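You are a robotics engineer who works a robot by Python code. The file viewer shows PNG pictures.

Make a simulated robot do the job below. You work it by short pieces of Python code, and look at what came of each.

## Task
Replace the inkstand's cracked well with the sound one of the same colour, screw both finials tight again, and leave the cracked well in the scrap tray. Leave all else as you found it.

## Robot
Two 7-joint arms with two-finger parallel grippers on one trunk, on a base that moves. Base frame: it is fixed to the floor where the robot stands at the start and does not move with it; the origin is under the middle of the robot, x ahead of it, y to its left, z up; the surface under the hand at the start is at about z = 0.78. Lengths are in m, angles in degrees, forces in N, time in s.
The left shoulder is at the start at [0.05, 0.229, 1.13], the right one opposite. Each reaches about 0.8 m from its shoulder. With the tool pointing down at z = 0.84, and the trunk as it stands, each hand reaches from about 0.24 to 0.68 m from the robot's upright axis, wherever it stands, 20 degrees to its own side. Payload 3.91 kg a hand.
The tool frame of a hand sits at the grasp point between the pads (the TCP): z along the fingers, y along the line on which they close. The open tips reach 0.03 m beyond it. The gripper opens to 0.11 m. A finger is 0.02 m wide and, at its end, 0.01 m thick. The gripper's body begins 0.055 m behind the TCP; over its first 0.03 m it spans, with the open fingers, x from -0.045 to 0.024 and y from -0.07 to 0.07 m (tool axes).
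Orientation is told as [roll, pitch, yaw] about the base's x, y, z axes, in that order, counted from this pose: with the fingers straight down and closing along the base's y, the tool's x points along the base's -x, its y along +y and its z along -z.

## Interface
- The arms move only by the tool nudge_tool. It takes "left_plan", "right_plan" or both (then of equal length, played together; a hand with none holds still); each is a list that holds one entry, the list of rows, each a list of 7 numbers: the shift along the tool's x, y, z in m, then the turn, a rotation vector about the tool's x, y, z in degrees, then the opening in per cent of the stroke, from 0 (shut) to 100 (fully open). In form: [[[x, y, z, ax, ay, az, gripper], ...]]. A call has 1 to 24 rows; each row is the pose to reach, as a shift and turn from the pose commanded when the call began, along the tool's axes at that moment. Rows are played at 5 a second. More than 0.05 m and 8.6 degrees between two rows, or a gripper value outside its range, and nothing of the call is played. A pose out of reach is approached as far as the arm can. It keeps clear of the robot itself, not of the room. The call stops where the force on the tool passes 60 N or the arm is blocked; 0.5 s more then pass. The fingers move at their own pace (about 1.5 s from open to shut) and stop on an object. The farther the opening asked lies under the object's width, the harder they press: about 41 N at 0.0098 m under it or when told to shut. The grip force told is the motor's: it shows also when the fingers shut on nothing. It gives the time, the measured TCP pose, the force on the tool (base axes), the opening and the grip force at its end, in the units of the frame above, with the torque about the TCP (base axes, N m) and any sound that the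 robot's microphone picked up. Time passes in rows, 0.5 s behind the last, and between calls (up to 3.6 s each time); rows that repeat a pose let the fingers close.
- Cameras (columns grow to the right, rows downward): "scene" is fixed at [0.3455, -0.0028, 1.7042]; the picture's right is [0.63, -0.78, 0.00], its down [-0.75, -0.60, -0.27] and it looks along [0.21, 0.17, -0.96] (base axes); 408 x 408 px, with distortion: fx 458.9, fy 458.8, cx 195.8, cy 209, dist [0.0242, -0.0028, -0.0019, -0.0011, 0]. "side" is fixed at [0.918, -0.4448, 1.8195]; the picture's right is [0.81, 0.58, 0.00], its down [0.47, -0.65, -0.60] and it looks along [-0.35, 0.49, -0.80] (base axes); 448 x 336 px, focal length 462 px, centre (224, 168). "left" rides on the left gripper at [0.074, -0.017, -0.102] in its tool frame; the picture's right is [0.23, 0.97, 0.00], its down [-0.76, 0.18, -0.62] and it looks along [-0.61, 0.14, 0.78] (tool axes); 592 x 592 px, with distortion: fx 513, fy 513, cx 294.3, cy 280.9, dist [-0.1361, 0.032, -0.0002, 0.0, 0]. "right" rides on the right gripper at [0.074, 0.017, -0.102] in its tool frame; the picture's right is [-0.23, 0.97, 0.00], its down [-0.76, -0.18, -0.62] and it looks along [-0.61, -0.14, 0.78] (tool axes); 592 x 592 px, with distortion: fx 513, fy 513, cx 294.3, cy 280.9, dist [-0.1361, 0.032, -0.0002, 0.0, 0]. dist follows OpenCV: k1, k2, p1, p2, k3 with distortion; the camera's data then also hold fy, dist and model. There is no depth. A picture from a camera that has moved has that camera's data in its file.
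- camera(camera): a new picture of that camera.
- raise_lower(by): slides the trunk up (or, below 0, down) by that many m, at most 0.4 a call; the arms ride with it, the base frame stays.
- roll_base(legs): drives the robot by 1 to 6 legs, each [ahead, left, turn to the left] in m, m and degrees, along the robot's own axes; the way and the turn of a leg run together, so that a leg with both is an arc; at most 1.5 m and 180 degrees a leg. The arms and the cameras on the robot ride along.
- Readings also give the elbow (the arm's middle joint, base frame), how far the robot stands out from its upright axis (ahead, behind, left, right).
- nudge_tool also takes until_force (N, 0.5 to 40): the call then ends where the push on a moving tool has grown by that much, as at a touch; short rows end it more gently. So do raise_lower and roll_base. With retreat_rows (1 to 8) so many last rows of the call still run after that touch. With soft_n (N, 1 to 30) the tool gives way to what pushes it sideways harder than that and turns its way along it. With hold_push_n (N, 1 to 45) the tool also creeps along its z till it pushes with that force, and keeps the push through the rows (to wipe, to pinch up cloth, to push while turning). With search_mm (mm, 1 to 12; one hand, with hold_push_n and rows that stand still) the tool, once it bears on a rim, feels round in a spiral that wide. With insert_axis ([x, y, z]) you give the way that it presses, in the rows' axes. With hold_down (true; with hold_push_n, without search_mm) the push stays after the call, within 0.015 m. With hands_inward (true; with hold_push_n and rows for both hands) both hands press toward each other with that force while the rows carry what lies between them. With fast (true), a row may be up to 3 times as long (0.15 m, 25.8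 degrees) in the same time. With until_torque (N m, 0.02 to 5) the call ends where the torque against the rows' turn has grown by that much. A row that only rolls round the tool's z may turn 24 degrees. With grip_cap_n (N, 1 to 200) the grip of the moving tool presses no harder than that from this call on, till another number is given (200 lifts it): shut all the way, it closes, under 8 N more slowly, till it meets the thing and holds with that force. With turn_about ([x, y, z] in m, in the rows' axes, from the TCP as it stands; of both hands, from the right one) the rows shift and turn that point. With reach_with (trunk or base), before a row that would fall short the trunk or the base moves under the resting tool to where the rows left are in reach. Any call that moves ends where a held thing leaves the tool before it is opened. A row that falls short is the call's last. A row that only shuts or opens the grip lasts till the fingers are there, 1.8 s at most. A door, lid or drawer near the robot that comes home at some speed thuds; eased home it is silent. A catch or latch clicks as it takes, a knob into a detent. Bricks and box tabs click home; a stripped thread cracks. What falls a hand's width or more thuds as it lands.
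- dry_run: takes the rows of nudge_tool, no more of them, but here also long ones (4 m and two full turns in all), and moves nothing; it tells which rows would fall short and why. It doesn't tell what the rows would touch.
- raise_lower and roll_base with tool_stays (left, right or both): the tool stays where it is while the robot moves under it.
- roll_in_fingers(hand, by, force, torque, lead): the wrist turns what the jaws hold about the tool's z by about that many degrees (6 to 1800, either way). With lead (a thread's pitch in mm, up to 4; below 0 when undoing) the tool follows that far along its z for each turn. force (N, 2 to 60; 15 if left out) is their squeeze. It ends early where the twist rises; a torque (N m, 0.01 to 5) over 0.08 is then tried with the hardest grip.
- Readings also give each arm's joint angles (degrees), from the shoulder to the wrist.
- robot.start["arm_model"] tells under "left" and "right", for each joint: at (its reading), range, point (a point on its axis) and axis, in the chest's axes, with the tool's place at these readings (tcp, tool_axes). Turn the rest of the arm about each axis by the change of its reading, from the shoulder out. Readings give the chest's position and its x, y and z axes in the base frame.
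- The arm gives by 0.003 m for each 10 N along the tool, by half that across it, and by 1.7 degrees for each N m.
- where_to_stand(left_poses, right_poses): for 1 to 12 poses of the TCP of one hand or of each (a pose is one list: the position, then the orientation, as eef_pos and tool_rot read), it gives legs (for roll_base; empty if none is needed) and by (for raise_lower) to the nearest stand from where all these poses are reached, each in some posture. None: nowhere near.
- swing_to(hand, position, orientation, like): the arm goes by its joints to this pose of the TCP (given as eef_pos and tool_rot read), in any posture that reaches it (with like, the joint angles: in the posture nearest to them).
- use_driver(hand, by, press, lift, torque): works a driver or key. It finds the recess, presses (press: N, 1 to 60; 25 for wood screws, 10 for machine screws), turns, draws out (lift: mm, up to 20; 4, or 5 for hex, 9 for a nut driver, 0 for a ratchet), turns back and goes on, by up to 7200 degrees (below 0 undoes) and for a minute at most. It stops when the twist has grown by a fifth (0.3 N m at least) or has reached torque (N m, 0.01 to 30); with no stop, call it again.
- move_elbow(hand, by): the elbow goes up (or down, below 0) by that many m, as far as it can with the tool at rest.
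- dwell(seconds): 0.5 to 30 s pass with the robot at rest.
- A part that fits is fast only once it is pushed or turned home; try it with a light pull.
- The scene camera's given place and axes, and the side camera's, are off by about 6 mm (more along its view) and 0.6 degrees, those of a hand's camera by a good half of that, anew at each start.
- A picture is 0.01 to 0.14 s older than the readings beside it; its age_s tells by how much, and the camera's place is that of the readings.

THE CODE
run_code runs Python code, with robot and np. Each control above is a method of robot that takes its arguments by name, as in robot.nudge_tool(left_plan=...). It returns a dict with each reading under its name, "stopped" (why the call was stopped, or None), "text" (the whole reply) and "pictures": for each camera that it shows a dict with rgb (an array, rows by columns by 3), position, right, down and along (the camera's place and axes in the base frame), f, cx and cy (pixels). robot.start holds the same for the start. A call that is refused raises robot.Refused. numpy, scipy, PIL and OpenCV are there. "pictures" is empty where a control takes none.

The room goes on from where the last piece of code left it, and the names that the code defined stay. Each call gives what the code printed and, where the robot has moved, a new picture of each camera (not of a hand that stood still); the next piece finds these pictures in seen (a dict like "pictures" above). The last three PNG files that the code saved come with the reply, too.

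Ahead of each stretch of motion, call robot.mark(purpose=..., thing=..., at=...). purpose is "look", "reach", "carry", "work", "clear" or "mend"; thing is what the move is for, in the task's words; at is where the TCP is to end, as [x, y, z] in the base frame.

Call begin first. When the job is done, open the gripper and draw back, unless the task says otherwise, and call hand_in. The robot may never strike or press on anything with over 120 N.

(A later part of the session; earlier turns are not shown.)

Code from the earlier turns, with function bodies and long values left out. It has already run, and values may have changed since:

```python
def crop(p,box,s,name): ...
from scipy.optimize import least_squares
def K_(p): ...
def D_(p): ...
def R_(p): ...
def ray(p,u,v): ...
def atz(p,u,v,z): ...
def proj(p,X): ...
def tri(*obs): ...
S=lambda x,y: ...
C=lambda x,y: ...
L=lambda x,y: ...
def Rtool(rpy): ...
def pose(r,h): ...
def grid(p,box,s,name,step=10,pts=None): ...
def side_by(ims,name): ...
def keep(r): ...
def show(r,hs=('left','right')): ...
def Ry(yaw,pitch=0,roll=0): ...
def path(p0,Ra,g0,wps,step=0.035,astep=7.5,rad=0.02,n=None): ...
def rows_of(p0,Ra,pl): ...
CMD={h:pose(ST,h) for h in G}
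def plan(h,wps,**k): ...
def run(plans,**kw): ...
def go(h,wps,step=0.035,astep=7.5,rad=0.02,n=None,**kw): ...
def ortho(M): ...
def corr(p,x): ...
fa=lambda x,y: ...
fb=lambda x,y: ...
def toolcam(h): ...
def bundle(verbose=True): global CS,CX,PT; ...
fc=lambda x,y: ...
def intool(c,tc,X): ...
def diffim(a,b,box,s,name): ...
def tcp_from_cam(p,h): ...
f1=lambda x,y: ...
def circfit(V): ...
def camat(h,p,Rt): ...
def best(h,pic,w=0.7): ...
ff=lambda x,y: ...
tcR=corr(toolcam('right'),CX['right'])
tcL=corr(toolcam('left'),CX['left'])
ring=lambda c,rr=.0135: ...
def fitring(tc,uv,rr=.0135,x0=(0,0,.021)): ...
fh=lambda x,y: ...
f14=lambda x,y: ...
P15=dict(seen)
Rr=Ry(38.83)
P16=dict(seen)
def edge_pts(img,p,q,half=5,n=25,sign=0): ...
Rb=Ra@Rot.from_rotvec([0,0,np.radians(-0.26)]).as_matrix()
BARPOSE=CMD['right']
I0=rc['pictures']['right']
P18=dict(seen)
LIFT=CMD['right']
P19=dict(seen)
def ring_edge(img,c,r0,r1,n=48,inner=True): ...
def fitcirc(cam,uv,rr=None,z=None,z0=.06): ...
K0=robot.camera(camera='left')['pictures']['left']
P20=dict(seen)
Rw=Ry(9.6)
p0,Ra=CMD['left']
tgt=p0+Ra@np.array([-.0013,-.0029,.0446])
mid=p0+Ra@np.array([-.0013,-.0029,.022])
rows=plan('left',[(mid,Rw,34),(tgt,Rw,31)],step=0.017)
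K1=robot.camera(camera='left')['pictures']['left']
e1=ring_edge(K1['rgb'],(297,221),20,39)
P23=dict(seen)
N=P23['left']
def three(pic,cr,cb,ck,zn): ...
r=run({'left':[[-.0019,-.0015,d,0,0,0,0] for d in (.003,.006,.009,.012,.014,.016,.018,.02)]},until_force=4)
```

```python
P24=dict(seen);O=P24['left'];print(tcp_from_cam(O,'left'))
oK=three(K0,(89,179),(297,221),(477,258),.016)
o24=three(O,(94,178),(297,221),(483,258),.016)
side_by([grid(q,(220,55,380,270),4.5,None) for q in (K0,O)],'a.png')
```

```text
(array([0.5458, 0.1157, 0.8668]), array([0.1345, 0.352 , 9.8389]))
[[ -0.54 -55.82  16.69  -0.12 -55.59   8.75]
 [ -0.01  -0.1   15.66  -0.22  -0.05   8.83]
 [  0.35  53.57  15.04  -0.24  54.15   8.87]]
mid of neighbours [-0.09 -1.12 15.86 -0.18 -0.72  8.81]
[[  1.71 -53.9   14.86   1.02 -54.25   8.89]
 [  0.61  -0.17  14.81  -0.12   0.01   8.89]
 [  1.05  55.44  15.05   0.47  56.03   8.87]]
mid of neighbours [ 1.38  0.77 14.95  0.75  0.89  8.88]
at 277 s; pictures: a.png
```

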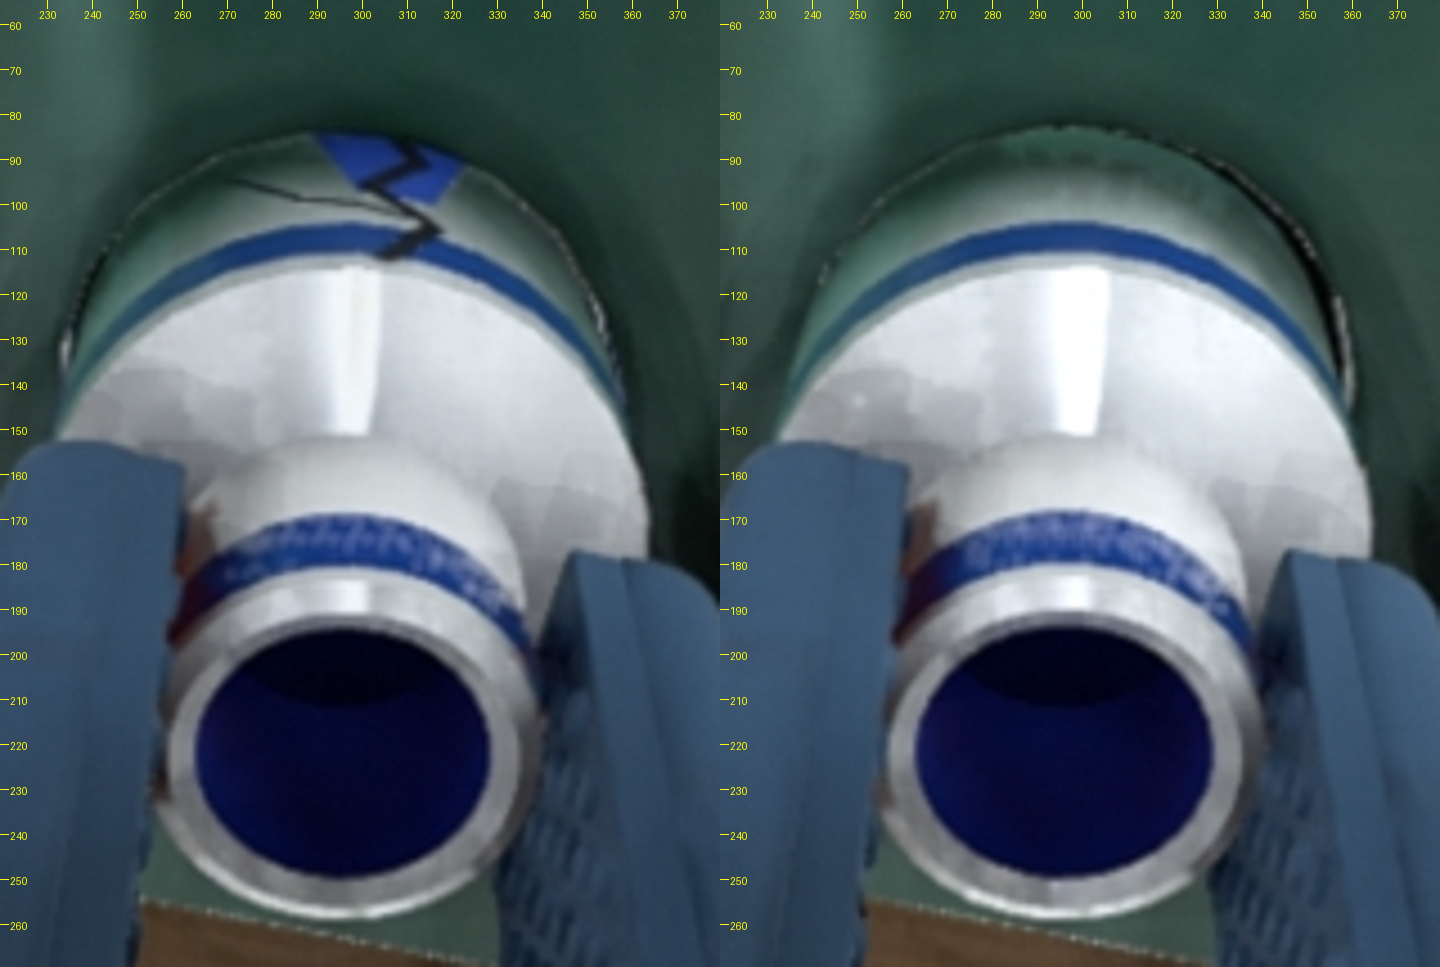

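```python
CMD['left']=(np.array([0.5452,0.1152,0.8668]),Rtool([0.12,0.25,9.8]))
robot.mark(purpose='carry',thing='sound blue well',at=[0.5445,0.1158,0.867])
r=run({'left':[[.0006,.0007,0,0,0,0,0]]})
O2=robot.camera(camera='left')['pictures']['left'];o=three(O2,(92,178),(297,221),(480,258),.016)
robot.mark(purpose='clear',thing='sound blue well',at=[0.5445,0.1158,0.907])
r=run({'left':[[0,0,0,0,0,0,33],[0,0,-.012,0,0,0,33],[0,0,-.04,0,0,0,34]]})
```

```text
t 277.4 stopped None
left [0.5445, 0.1155, 0.8673] [0.1, 0.2, 10.0] F [-0.4, 0.4, 0.1] T [-0.02, -0.04, 0.01] w 0.0224 20.2 q [70.1, 25.4, -78.5, 99.6, 73.0, -95.6, 81.5]
left cmd [0.5445 0.1158 0.8668] meas-cmd mm [ 0.0104 -0.2877  0.4959]
[[  1.36 -54.57  14.86   0.67 -54.94   8.89]
 [  0.6   -0.17  14.83  -0.12   0.01   8.89]
 [  0.7   54.76  15.02   0.1   55.37   8.87]]
mid of neighbours [ 1.03  0.09 14.94  0.38  0.22  8.88]
t 278.7 stopped None
left [0.5447, 0.1153, 0.907] [0.2, 0.4, 9.3] F [0.4, 0.0, 0.2] T [-0.01, 0.01, -0.01] w 0.0367 0.0 q [73.4, 25.5, -75.5, 101.2, 76.8, -99.8, 82.1]
left cmd [0.5447 0.1157 0.9068] meas-cmd mm [ 0.0241 -0.4348  0.1964]
at 279 s; pictures: scene, left, side
```

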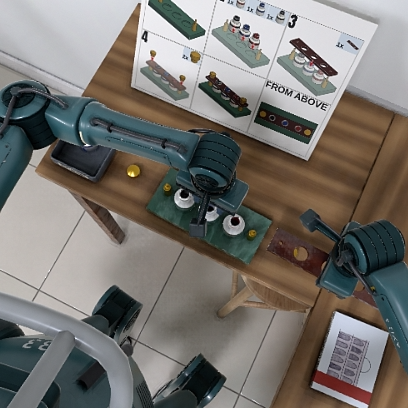

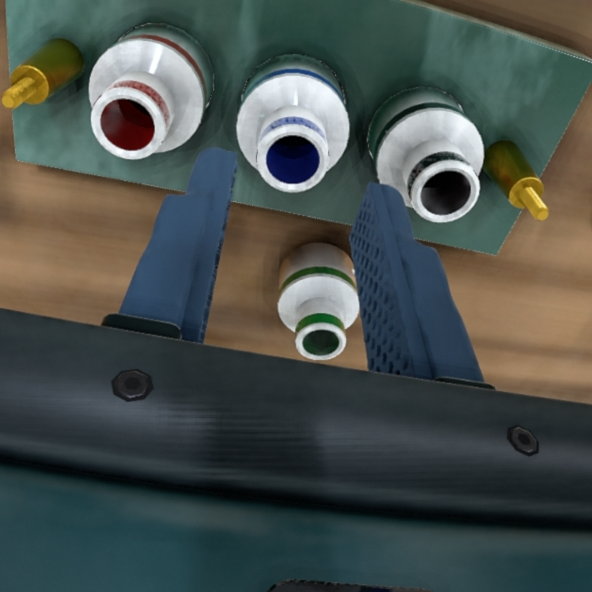

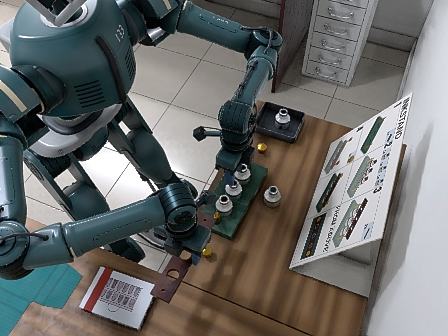

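```python
P25=dict(seen)
def three2(pic,cs,z):
    out=np.array([fitcirc(tcL,ring_edge(pic['rgb'],c,15,34),z=z)[0] for c in cs]);print(np.round(out*1000,2),'blue - mid',np.round((out[1]-(out[0]+out[2])/2)*1000,2))
three2(P25['left'],[(128,123),(293,159),(447,192)],.0555)
tgt=[0.515,0.35,0.905]
robot.mark(purpose='clear',thing='sound blue well',at=tgt)
r=go('left',[([0.54,0.15,0.918],Ry(14),36),(tgt,Ry(59.2),38)],step=0.035)
robot.mark(purpose='carry',thing='inkstand bar',at=list(map(float,BARPOSE[0])))
r=go('right',[([0.549,0.086,0.902],Rb,0),(LIFT[0],Rb,0)],step=0.03)
```

```text
[[ -0.37 -55.9    8.8 ]
 [ -0.67  -1.04   8.79]
 [ -0.05  53.8    8.79]] blue - mid [-0.46  0.02 -0.  ]
t 281.0 stopped None
left [0.5156, 0.3504, 0.9048] [-0.4, -0.1, 59.0] F [-0.3, 0.3, -0.9] T [0.01, 0.02, 0.0] w 0.0409 0.1 q [64.5, 65.8, -66.1, 114.7, 80.7, -94.2, 105.3]
left cmd [0.515 0.35  0.905] meas-cmd mm [ 0.6  0.4 -0.2]
t 283.8 stopped None
right [0.5405, 0.1147, 0.8901] [0.0, -0.2, -80.1] F [0.3, 0.7, -0.6] T [0.01, 0.01, 0.0] w 0.0451 24.5 q [80.1, 2.9, -87.0, 82.7, -100.1, 91.3, -20.5]
right cmd [0.5442 0.1153 0.889 ] meas-cmd mm [-3.6615 -0.5505  1.1   ]
at 284 s; pictures: scene, right, left, side
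```

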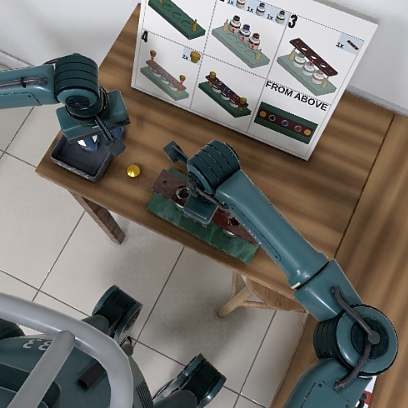

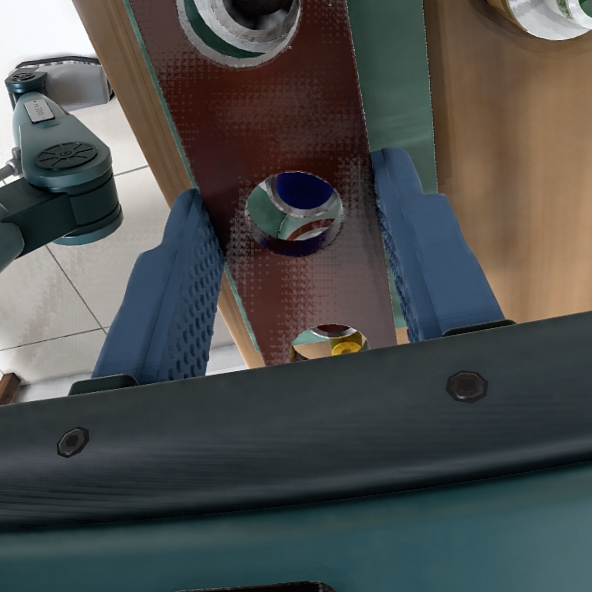

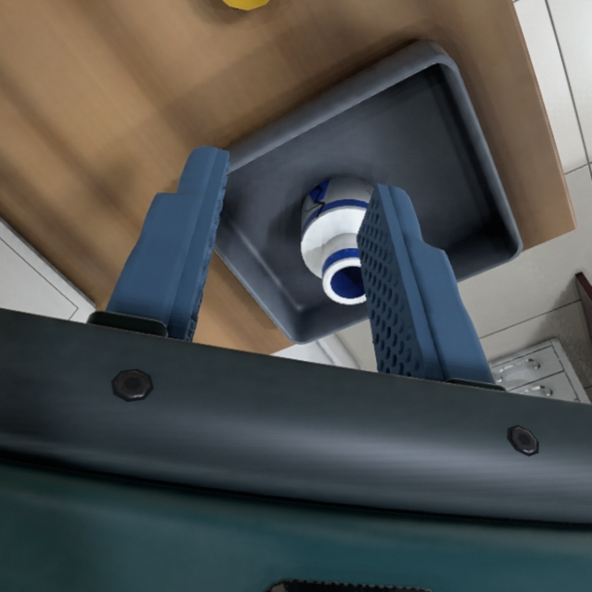

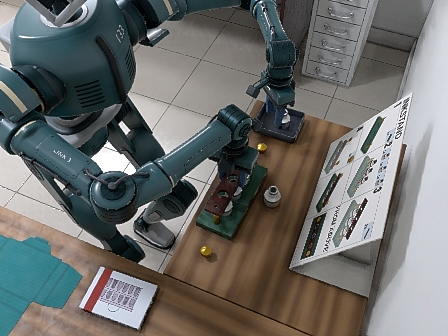

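```python
P26=dict(seen);Q=P26['right'];print(tcp_from_cam(Q,'right'),tcp_from_cam(P18['right'],'right'))
side_by([grid(q,(160,0,450,380),2.7,None,step=20) for q in (P18['right'],Q)],'a.png')
side_by([grid(q,(235,160,385,375),5,None) for q in (P18['right'],Q)],'b.png')
side_by([grid(q,(170,0,320,80),5,None) for q in (P18['right'],Q)],'c.png')
for q,seg in((P18['right'],((414,5),(426,140))),(Q,((423,5),(434,140)))):
    e=edge_pts(q['rgb'],*seg);X_=np.array([atz(tcR,u,v,.889-.801) for u,v in e]);k=np.polyfit(X_[:,0],X_[:,1],1);print('far edge',k[1],np.degrees(k[0]),np.polyval(k,.03))
for q,seg in((P18['right'],((118,10),(183,170))),(Q,((126,10),(188,165)))):
    e=edge_pts(q['rgb'],*seg,half=3);X_=np.array([atz(tcR,u,v,.889-.801) for u,v in e]);k=np.polyfit(X_[:,0],X_[:,1],1);print('near edge',k[1],np.degrees(k[0]),np.polyval(k,.03))
```

```text
(array([0.5416, 0.1151, 0.8869]), array([ -0.007 ,  -0.1131, -80.0566])) (array([0.5444, 0.1148, 0.8886]), array([ -0.1112,  -0.0752, -80.0805]))
far edge 0.04995020556727789 0.2830611660854783 0.050098416047259675
far edge 0.05294180256482609 0.2842155039687089 0.05309061745471016
near edge -0.04917718729583255 -0.46707029217082596 -0.04942174472893154
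near edge -0.04489068097481376 -1.9228227249795913 -0.04589746859930566
at 284 s; pictures: a.png, b.png, c.png
```

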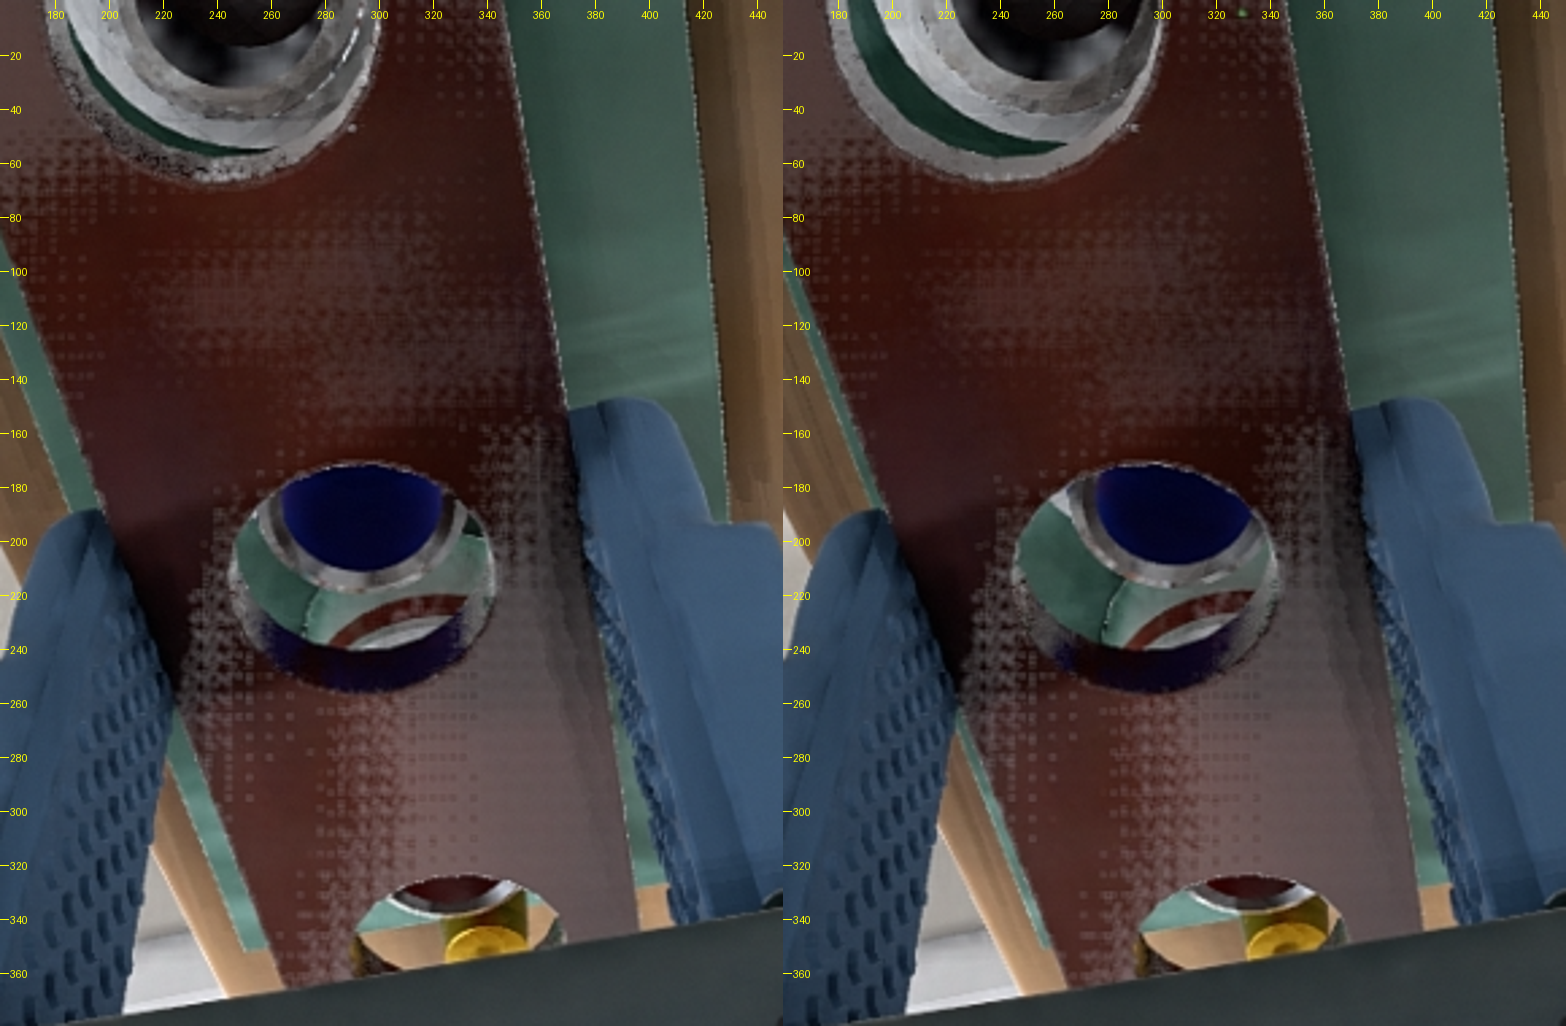

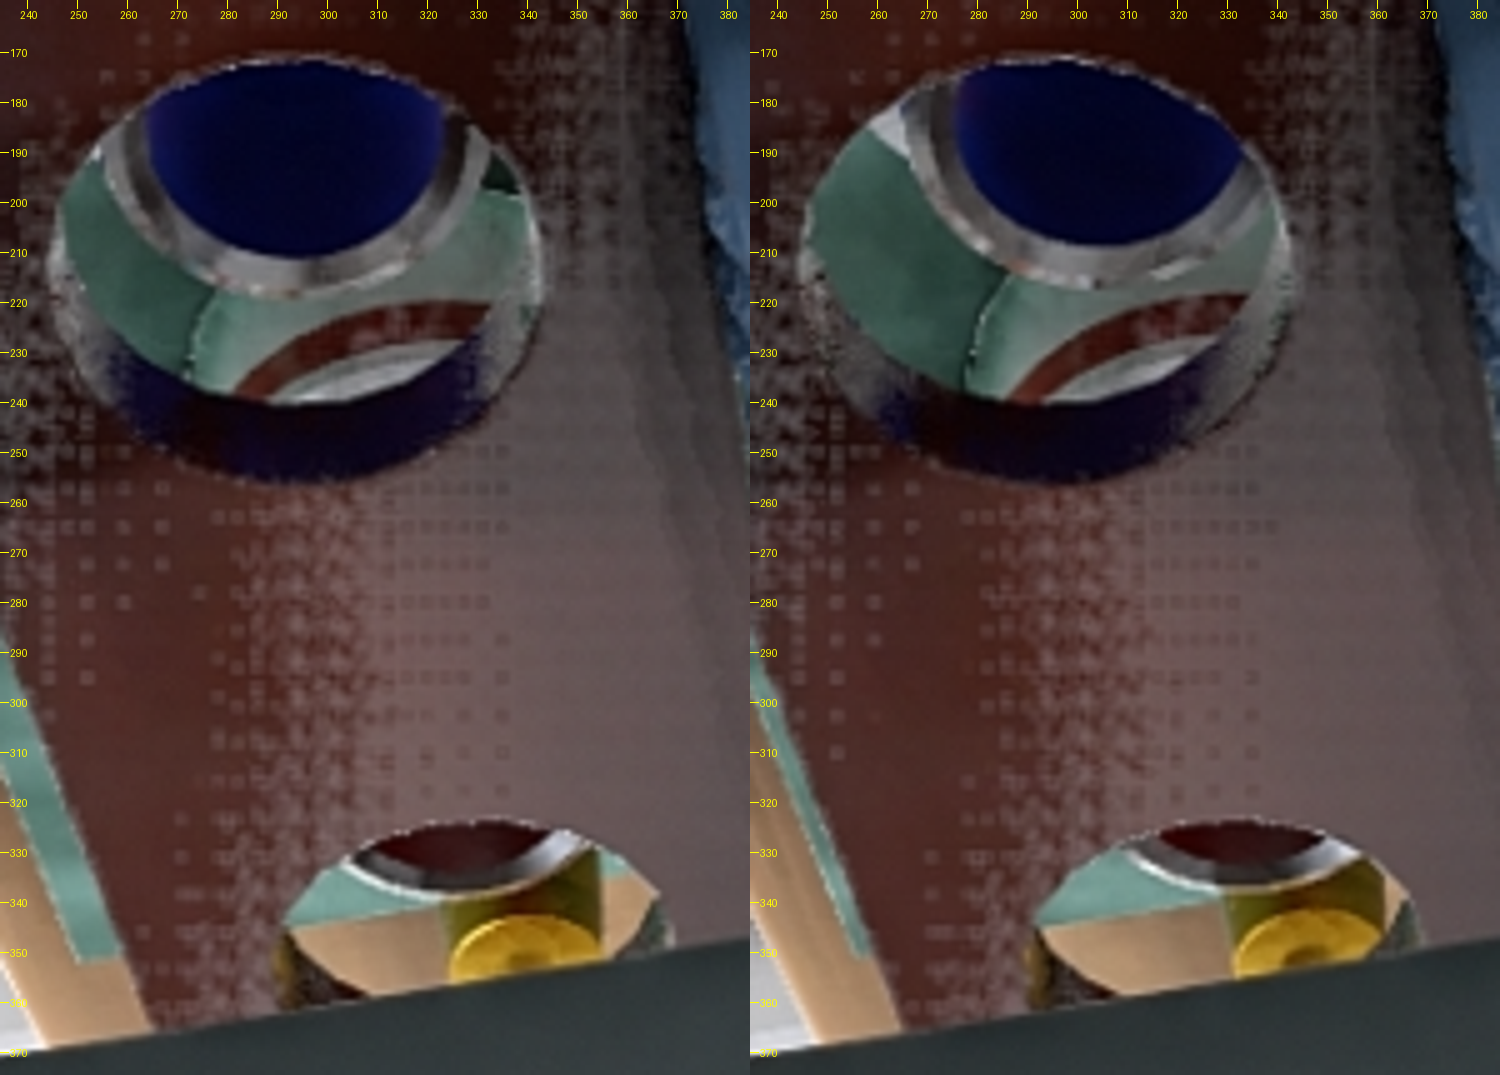

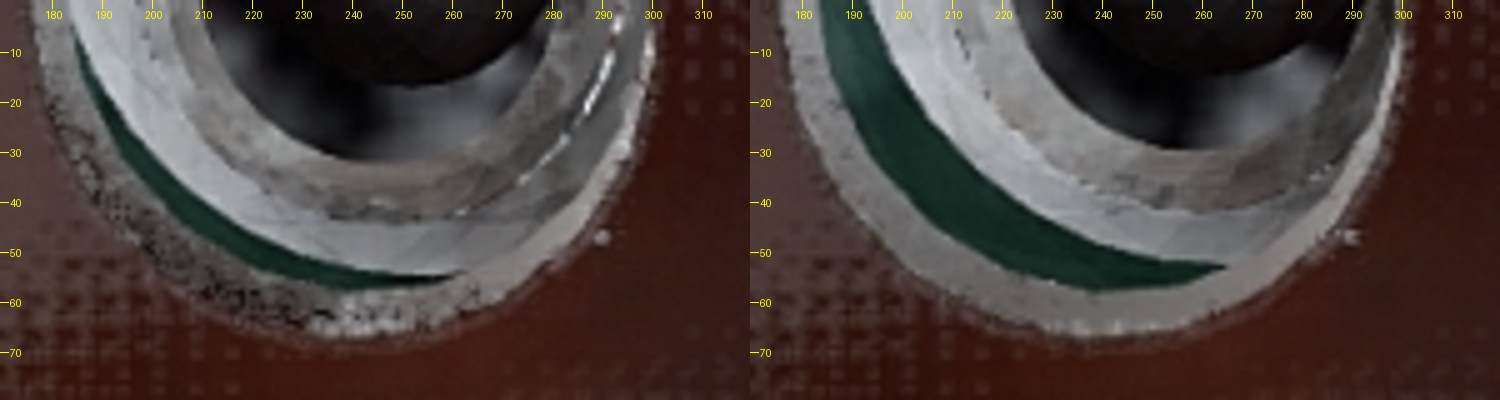

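```python
def faredge(q,zt):
    a_,b_=proj(tcR,[[.065,.050,zt],[.012,.050,zt]])
    if a_[1]<5: a_=a_+(b_-a_)*(5-a_[1])/(b_[1]-a_[1])
    if b_[1]>135: b_=a_+(b_-a_)*(135-a_[1])/(b_[1]-a_[1])
    e=edge_pts(q['rgb'],a_,b_,half=10);X_=np.array([atz(tcR,u,v,zt) for u,v in e]);k=np.polyfit(X_[:,0],X_[:,1],1);return round(np.polyval(k,.04)*1000,2),round(np.degrees(k[0]),2),round(np.std(X_[:,1]-np.polyval(k,X_[:,0]))*1000,3)
print('seated',faredge(I0,.060),'lifted',faredge(P18['right'],.088),'now',faredge(Q,.088))
def arc_mouth(q,c,r0,r1,z,a0=0,a1=360):
    e=ring_edge(q['rgb'],c,r0,r1,n=72);t=np.arange(72)*5;e=e[(t>=a0)&(t<=a1)]
    def res(x):
        Q_=np.array([atz(tcR,u,v,z) for u,v in e]);return (np.linalg.norm(Q_[:,:2]-x,axis=1)-.0088)*1000
    s=least_squares(res,atz(tcR,*c,z)[:2],loss='soft_l1',f_scale=.1,x_scale=.001);return np.round(s.x*1000,2),round(np.median(np.abs(s.fun)),3)
print('seated blue',arc_mouth(I0,(291,235),20,40,.0095),'lifted',arc_mouth(P18['right'],(293,184),20,34,.0375,10,170),'now',arc_mouth(Q,(305,182),20,34,.0375,30,170))
robot.mark(purpose='carry',thing='inkstand bar',at=list(map(float,BARPOSE[0])))
r=run({'right':[[0,.0027,.005,0,0,0,0],[0,.0027,.009,0,0,0,0]]})
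Q2=robot.camera(camera='right')['pictures']['right']
print('now',faredge(Q2,.079),arc_mouth(Q2,(293,198),20,36,.0285,10,170))
```

```text
seated (np.float64(49.34), np.float64(0.24), np.float64(0.03)) lifted (np.float64(50.2), np.float64(0.47), np.float64(0.04)) now (np.float64(53.03), np.float64(-0.02), np.float64(0.029))
seated blue (array([ 0.91, -0.67]), np.float64(0.074)) lifted (array([-0.03, -0.05]), np.float64(0.021)) now (array([-0.02,  3.52]), np.float64(0.038))
t 284.5 stopped None
right [0.5438, 0.1151, 0.8803] [0.1, -0.3, -80.1] F [-0.7, 0.0, -0.3] T [0.01, 0.0, -0.02] w 0.0451 24.0 q [79.4, 2.5, -87.7, 81.4, -100.8, 90.5, -21.2]
right cmd [0.5468 0.1157 0.88  ] meas-cmd mm [-3.0229 -0.6059  0.3   ]
now (np.float64(50.06), np.float64(0.37), np.float64(0.037)) (array([-0.55,  0.25]), np.float64(0.044))
at 285 s; pictures: scene, right, side
```

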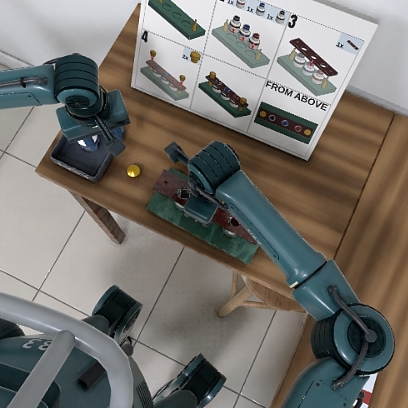

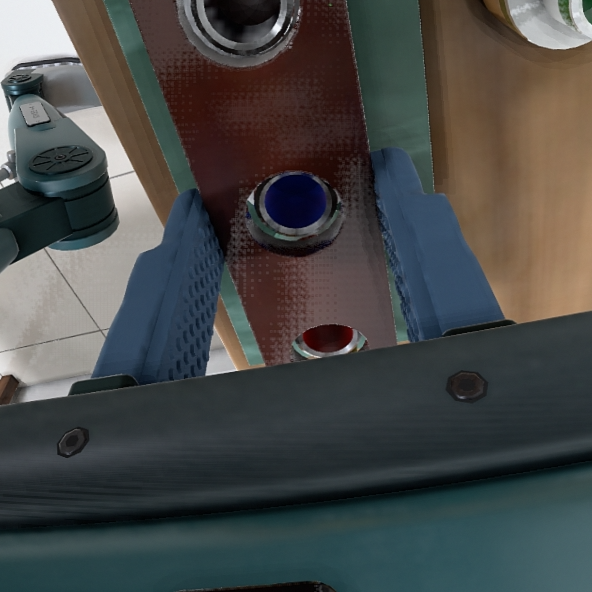

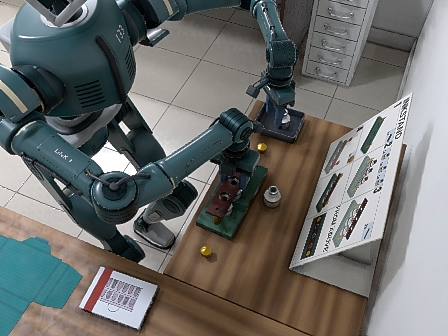

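```python
q=P19['right']
def hole_edge(img,c,r0,r1,n=72):
    from scipy.ndimage import map_coordinates,gaussian_filter
    im=gaussian_filter(img.astype(float)[...,1],0.7);s=np.arange(r0,r1,.2);out=[]
    for t in np.radians(np.linspace(190,350,33)):
        d=np.array([np.cos(t),np.sin(t)]);xy=np.array(c)+s[:,None]*d
        g=-np.gradient(map_coordinates(im,[xy[:,1],xy[:,0]],order=1));w=np.clip(g-.5*g.max(),0,None);out.append(np.array(c)+d*(w@s)/w.sum())
    return np.array(out)
eh=np.r_[hole_edge(q['rgb'],(294.5,213),34,54),[[294,256.5],[270,251],[320,250]]]
print('hole',fitcirc(tcR,eh,z=.0182))
e=ring_edge(I0['rgb'],(291,235),20,40);print('seated mouth',fitcirc(tcR,e,rr=.00882,z0=.01))
e=ring_edge(Q2['rgb'],(295,198),20,36,n=72)[[*range(0,42),*range(66,72)]];print('mouth now',fitcirc(tcR,e,rr=.00882,z0=.028))
side_by([grid(Q2,(235,160,355,270),6,None,pts=e),grid(q,(235,160,355,270),6,None,pts=eh)],'a.png')
```

```text
hole (array([0.0011, 0.0002, 0.0134]), np.float64(0.058897783439077964))
seated mouth (array([ 0.0014, -0.0006,  0.0088]), np.float64(0.015743874365877798))
mouth now (array([0.0001, 0.0004, 0.0275]), np.float64(0.031341013084515944))
at 285 s; pictures: a.png
```

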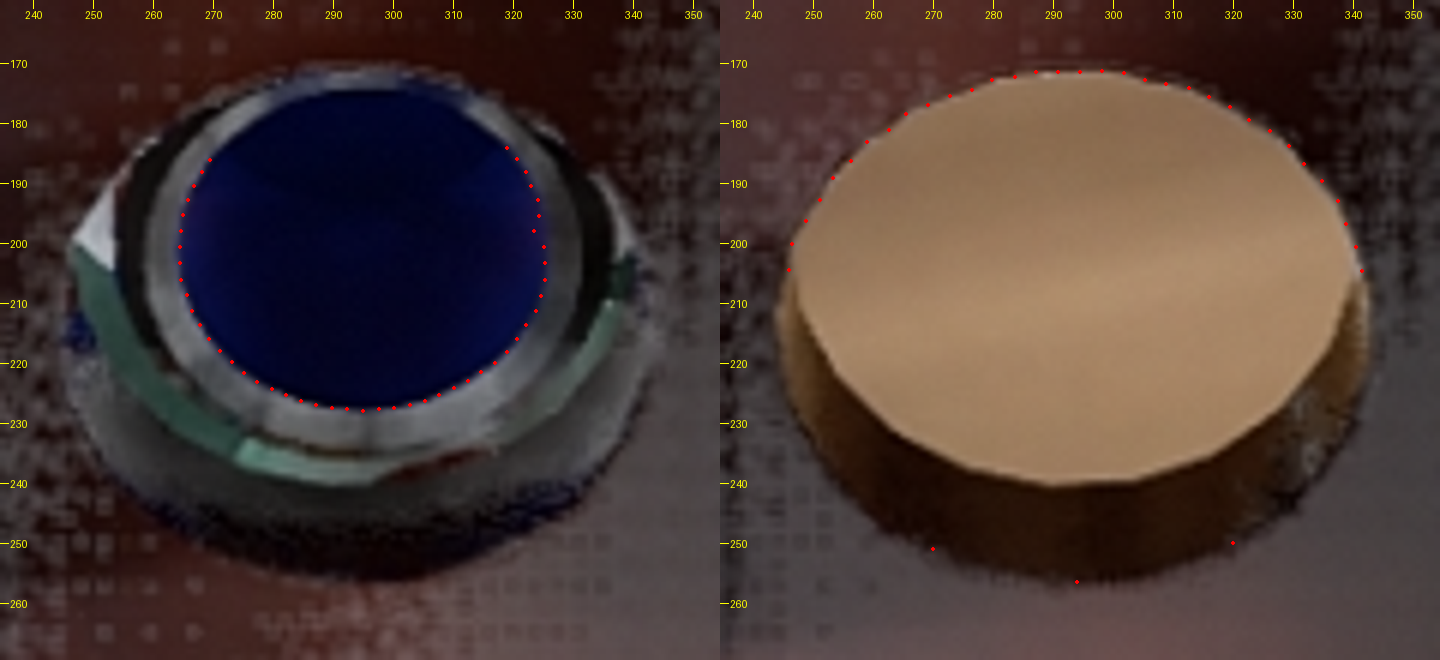

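```python
robot.mark(purpose='carry',thing='inkstand bar',at=list(map(float,BARPOSE[0])))
r=run({'right':[[-.001,-.0001,d,0,0,0,0] for d in (.001,.004,.007,.010,.013,.016,.018,.020,.022,.024)]},until_force=5)
print(r['text'])
```

```text
t 287.1 stopped stopped in row 10 (right hand): the force on the tool changed by as much as was asked; the commanded pose now lies on the row's line, as far along as the tool got
right [0.5443, 0.1159, 0.8615] [0.0, 0.0, -80.1] F [-0.7, -0.6, 0.9] T [0.1, 0.03, 0.01] w 0.0451 24.2 q [77.8, 2.6, -89.0, 80.8, -102.1, 88.6, -21.6]
right cmd [0.5443 0.1159 0.8615] meas-cmd mm [0. 0. 0.]
clock: 287.1
left_eef_pos: [0.5155, 0.3503, 0.9048]
left_tool_rot: [-0.3, -0.2, 58.9]
left_force: [0.1, -0.4, 0.3]
left_torque: [0.01, -0.01, 0.0]
left_grip_width: 0.0409
left_finger_force: 0.1
left_joint angles: [64.6, 65.7, -66.1, 114.6, 80.7, -94.3, 105.3]
left_elbow: [0.2907, 0.5538, 1.0745]
right_eef_pos: [0.5443, 0.1159, 0.8615]
right_tool_rot: [0.0, 0.0, -80.1]
right_force: [-0.7, -0.6, 0.9]
right_torque: [0.1, 0.03, 0.01]
right_grip_width: 0.0451
right_finger_force: 24.2
right_joint angles: [77.8, 2.6, -89.0, 80.8, -102.1, 88.6, -21.6]
right_elbow: [0.4621, -0.1744, 1.0656]
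right joints allow a turn about the tool's z of: [210.0, -150.0]
trunk travel left (down, up): [-0.349, 0.154]
robot x, y, heading: [0.1133, 0.0507, 0.2]
stands out: [0.493, 0.295, 0.573, 0.295]
chest position: [0.1106, 0.0498, 1.1285]
chest axes: [[1.0, 0.0, 0.0001], [0.0, 1.0, 0.0], [-0.0001, 0.0, 1.0]]
stopped in row 10 (right hand): the force on the tool changed by as much as was asked; the commanded pose now lies on the row's line, as far along as the tool got
at 287 s; pictures: scene, right, side
```

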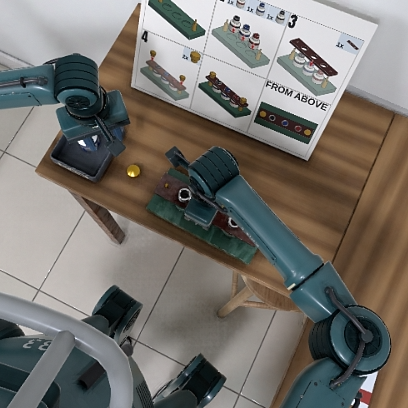

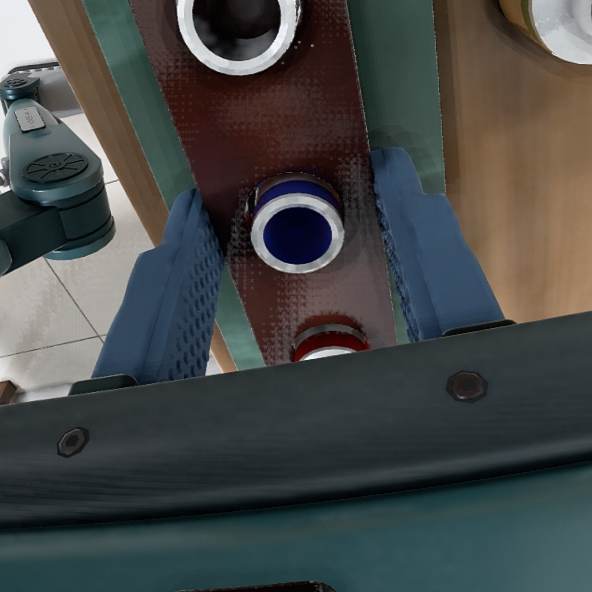

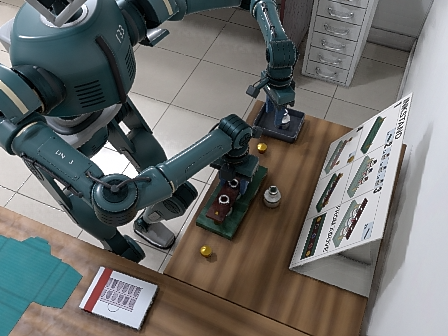

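```python
P27=dict(seen)
CMD['right']=(np.array([0.5442,0.1157,0.861]),Rtool([0,-0.05,-80.12]))
robot.mark(purpose='clear',thing='inkstand bar',at=[0.5442,0.1157,0.9])
r=run({'right':[[0,0,0,0,0,0,54],[0,0,-.012,0,0,0,54],[0,0,-.04,0,0,0,54]]})
tgt=[0.5843,-0.059,0.858]
robot.mark(purpose='reach',thing='right finial',at=tgt)
r=go('right',[([0.578,-0.035,0.905],Ry(15),42),(tgt,Rr,40)],step=0.025,astep=7.5)
```

```text
t 288.3 stopped None
right [0.5453, 0.1152, 0.9006] [0.0, 0.0, -80.1] F [0.1, -0.5, -0.2] T [0.0, 0.0, -0.01] w 0.059 0.0 q [81.3, 2.9, -86.3, 82.2, -99.1, 92.1, -21.0]
right cmd [0.5442 0.1157 0.901 ] meas-cmd mm [ 1.106  -0.5344 -0.4   ]
t 292.9 stopped None
right [0.5846, -0.0588, 0.8574] [0.1, 0.3, 38.9] F [-0.5, 0.2, -0.2] T [0.02, 0.0, -0.03] w 0.0435 0.1 q [80.5, 30.0, -91.7, 93.1, -98.4, 84.1, -155.3]
right cmd [ 0.5843 -0.059   0.858 ] meas-cmd mm [ 0.3  0.2 -0.6]
at 293 s; pictures: scene, right, side
```

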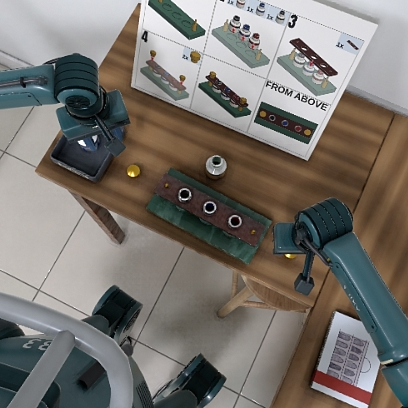

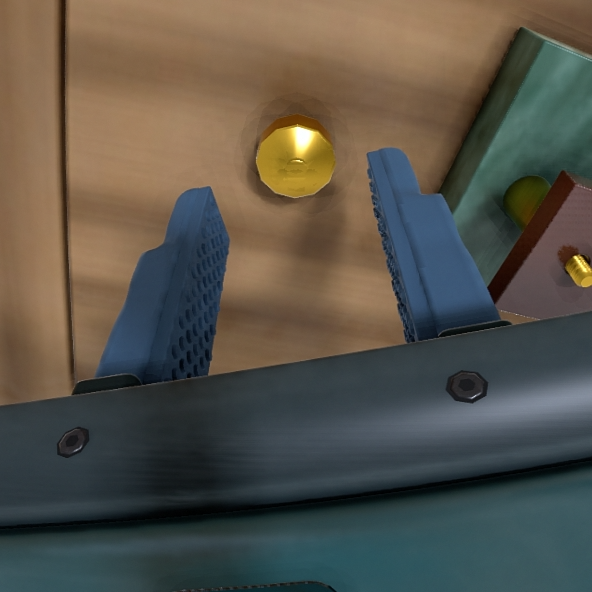

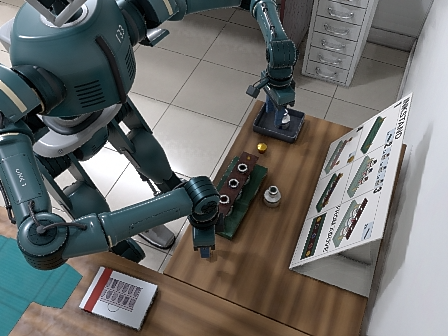

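```python
P28=dict(seen);U=P28['right']
grid(U,(240,100,350,210),9,'a.png',pts=proj(tcR,ring([0,0,.0555])))
grid(P16['right'],(235,140,355,262),8,'b.png',pts=proj(tcR,ring([0,0,.020])))
grid(U,(480,150,592,320),6,'c.png')
```

```text
at 293 s; pictures: a.png, b.png, c.png
```

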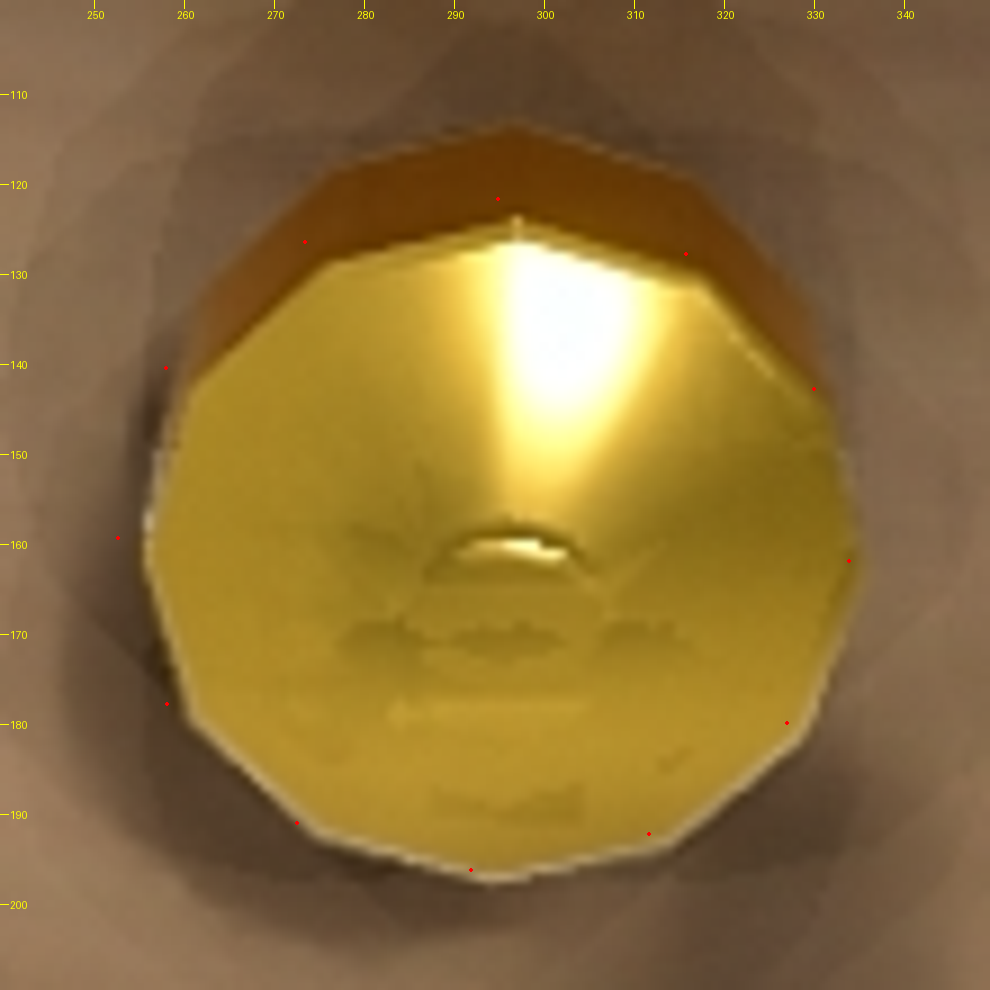

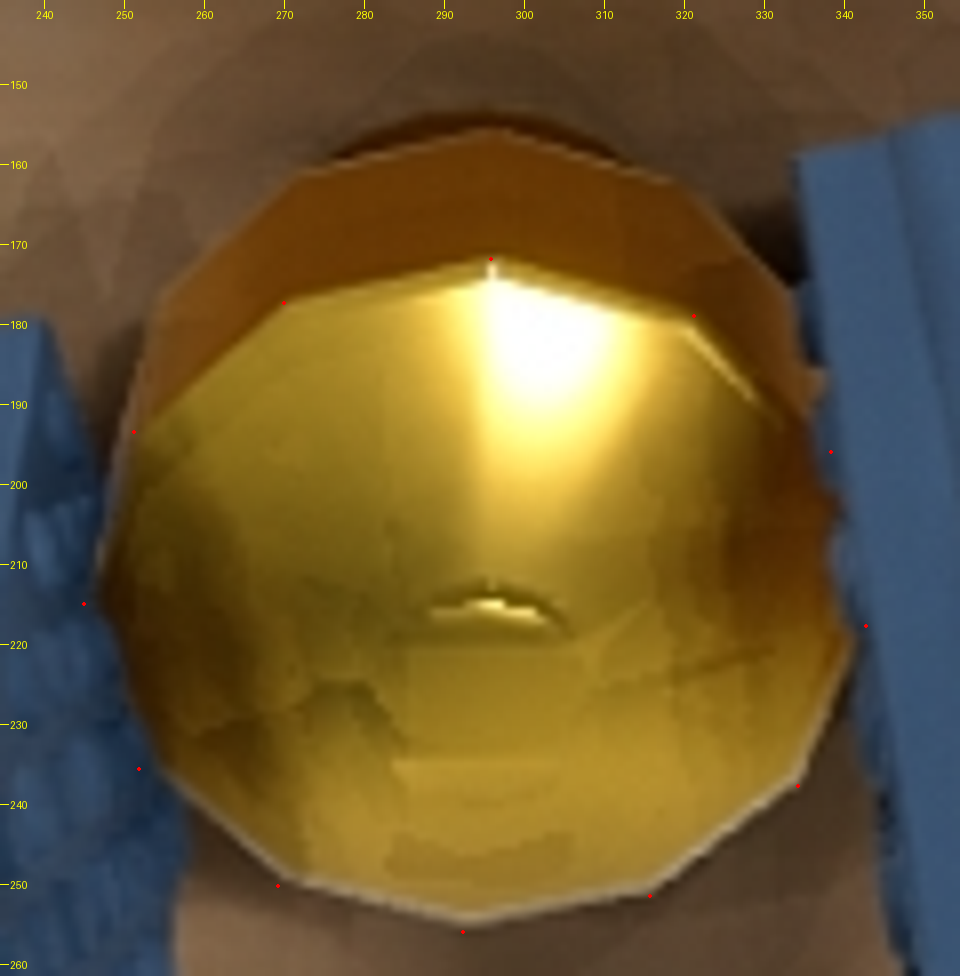

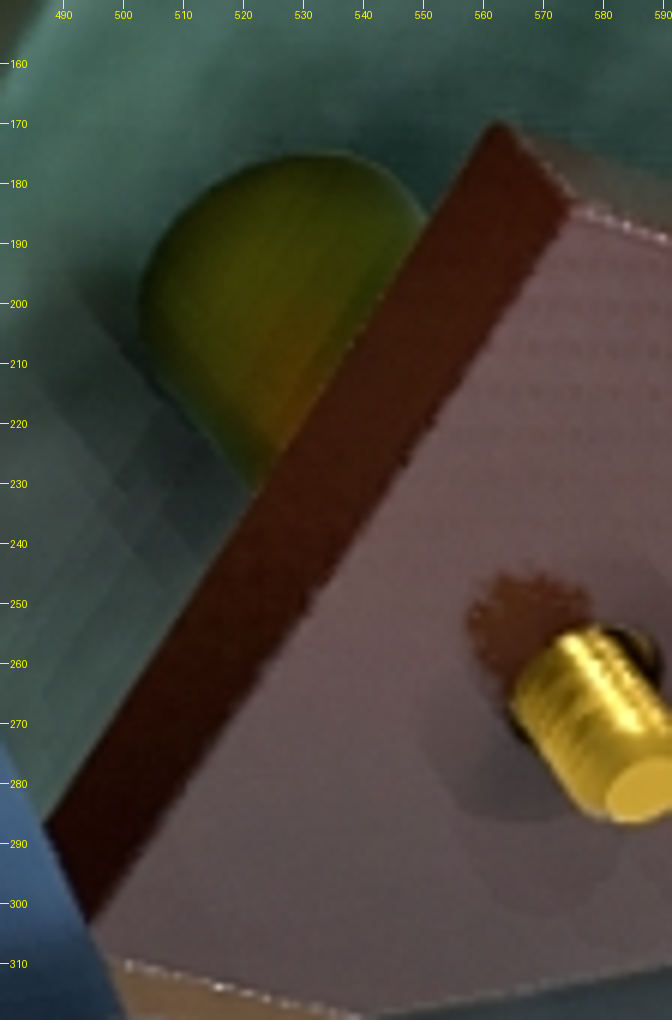

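```python
p0,Ra=CMD['right'];tgt=p0+Ra@np.array([-.0005,.0006,.035])
robot.mark(purpose='reach',thing='right finial',at=list(map(float,tgt)))
rows=plan('right',[(tgt,Rr,33)],step=0.017);rows.append(rows[-1][:6]+[0])
r=run({'right':rows},grip_cap_n=20)
U1=robot.camera(camera='right')['pictures']['right']
if np.linalg.norm(r['right_force'])<6 and r['right_grip_width']>.023:
    robot.mark(purpose='carry',thing='right finial',at=[0.5595,0.0218,0.888])
    r=go('right',[(tgt+[0,0,.075],Rr,0),([0.5635,0.008,0.908],Rr,0),([0.5595,0.0218,0.9025],Rr,0)],step=0.022,rad=0.018)
U2=robot.camera(camera='right')['pictures']['right']
side_by([grid(q,(225,50,365,262),4.5,None) for q in (P15['right'],U2)],'a.png')
```

```text
t 295.2 stopped None
right [0.5834, -0.0585, 0.8216] [-0.3, 0.2, 38.9] F [0.2, 1.0, 0.0] T [0.0, 0.02, 0.0] w 0.0256 20.3 q [77.3, 29.0, -93.7, 91.1, -101.6, 80.8, -155.4]
right cmd [ 0.5843 -0.0582  0.823 ] meas-cmd mm [-0.9133 -0.2809 -1.4   ]
t 297.7 stopped None
right [0.5592, 0.0198, 0.9002] [-0.4, 0.2, 38.9] F [0.1, 0.3, -1.0] T [0.01, 0.02, -0.01] w 0.0254 20.1 q [84.2, 19.0, -89.5, 93.3, -95.8, 89.3, -144.6]
right cmd [0.5595 0.0218 0.9025] meas-cmd mm [-0.3 -2.  -2.3]
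at 298 s; pictures: scene, right, side, a.png
```

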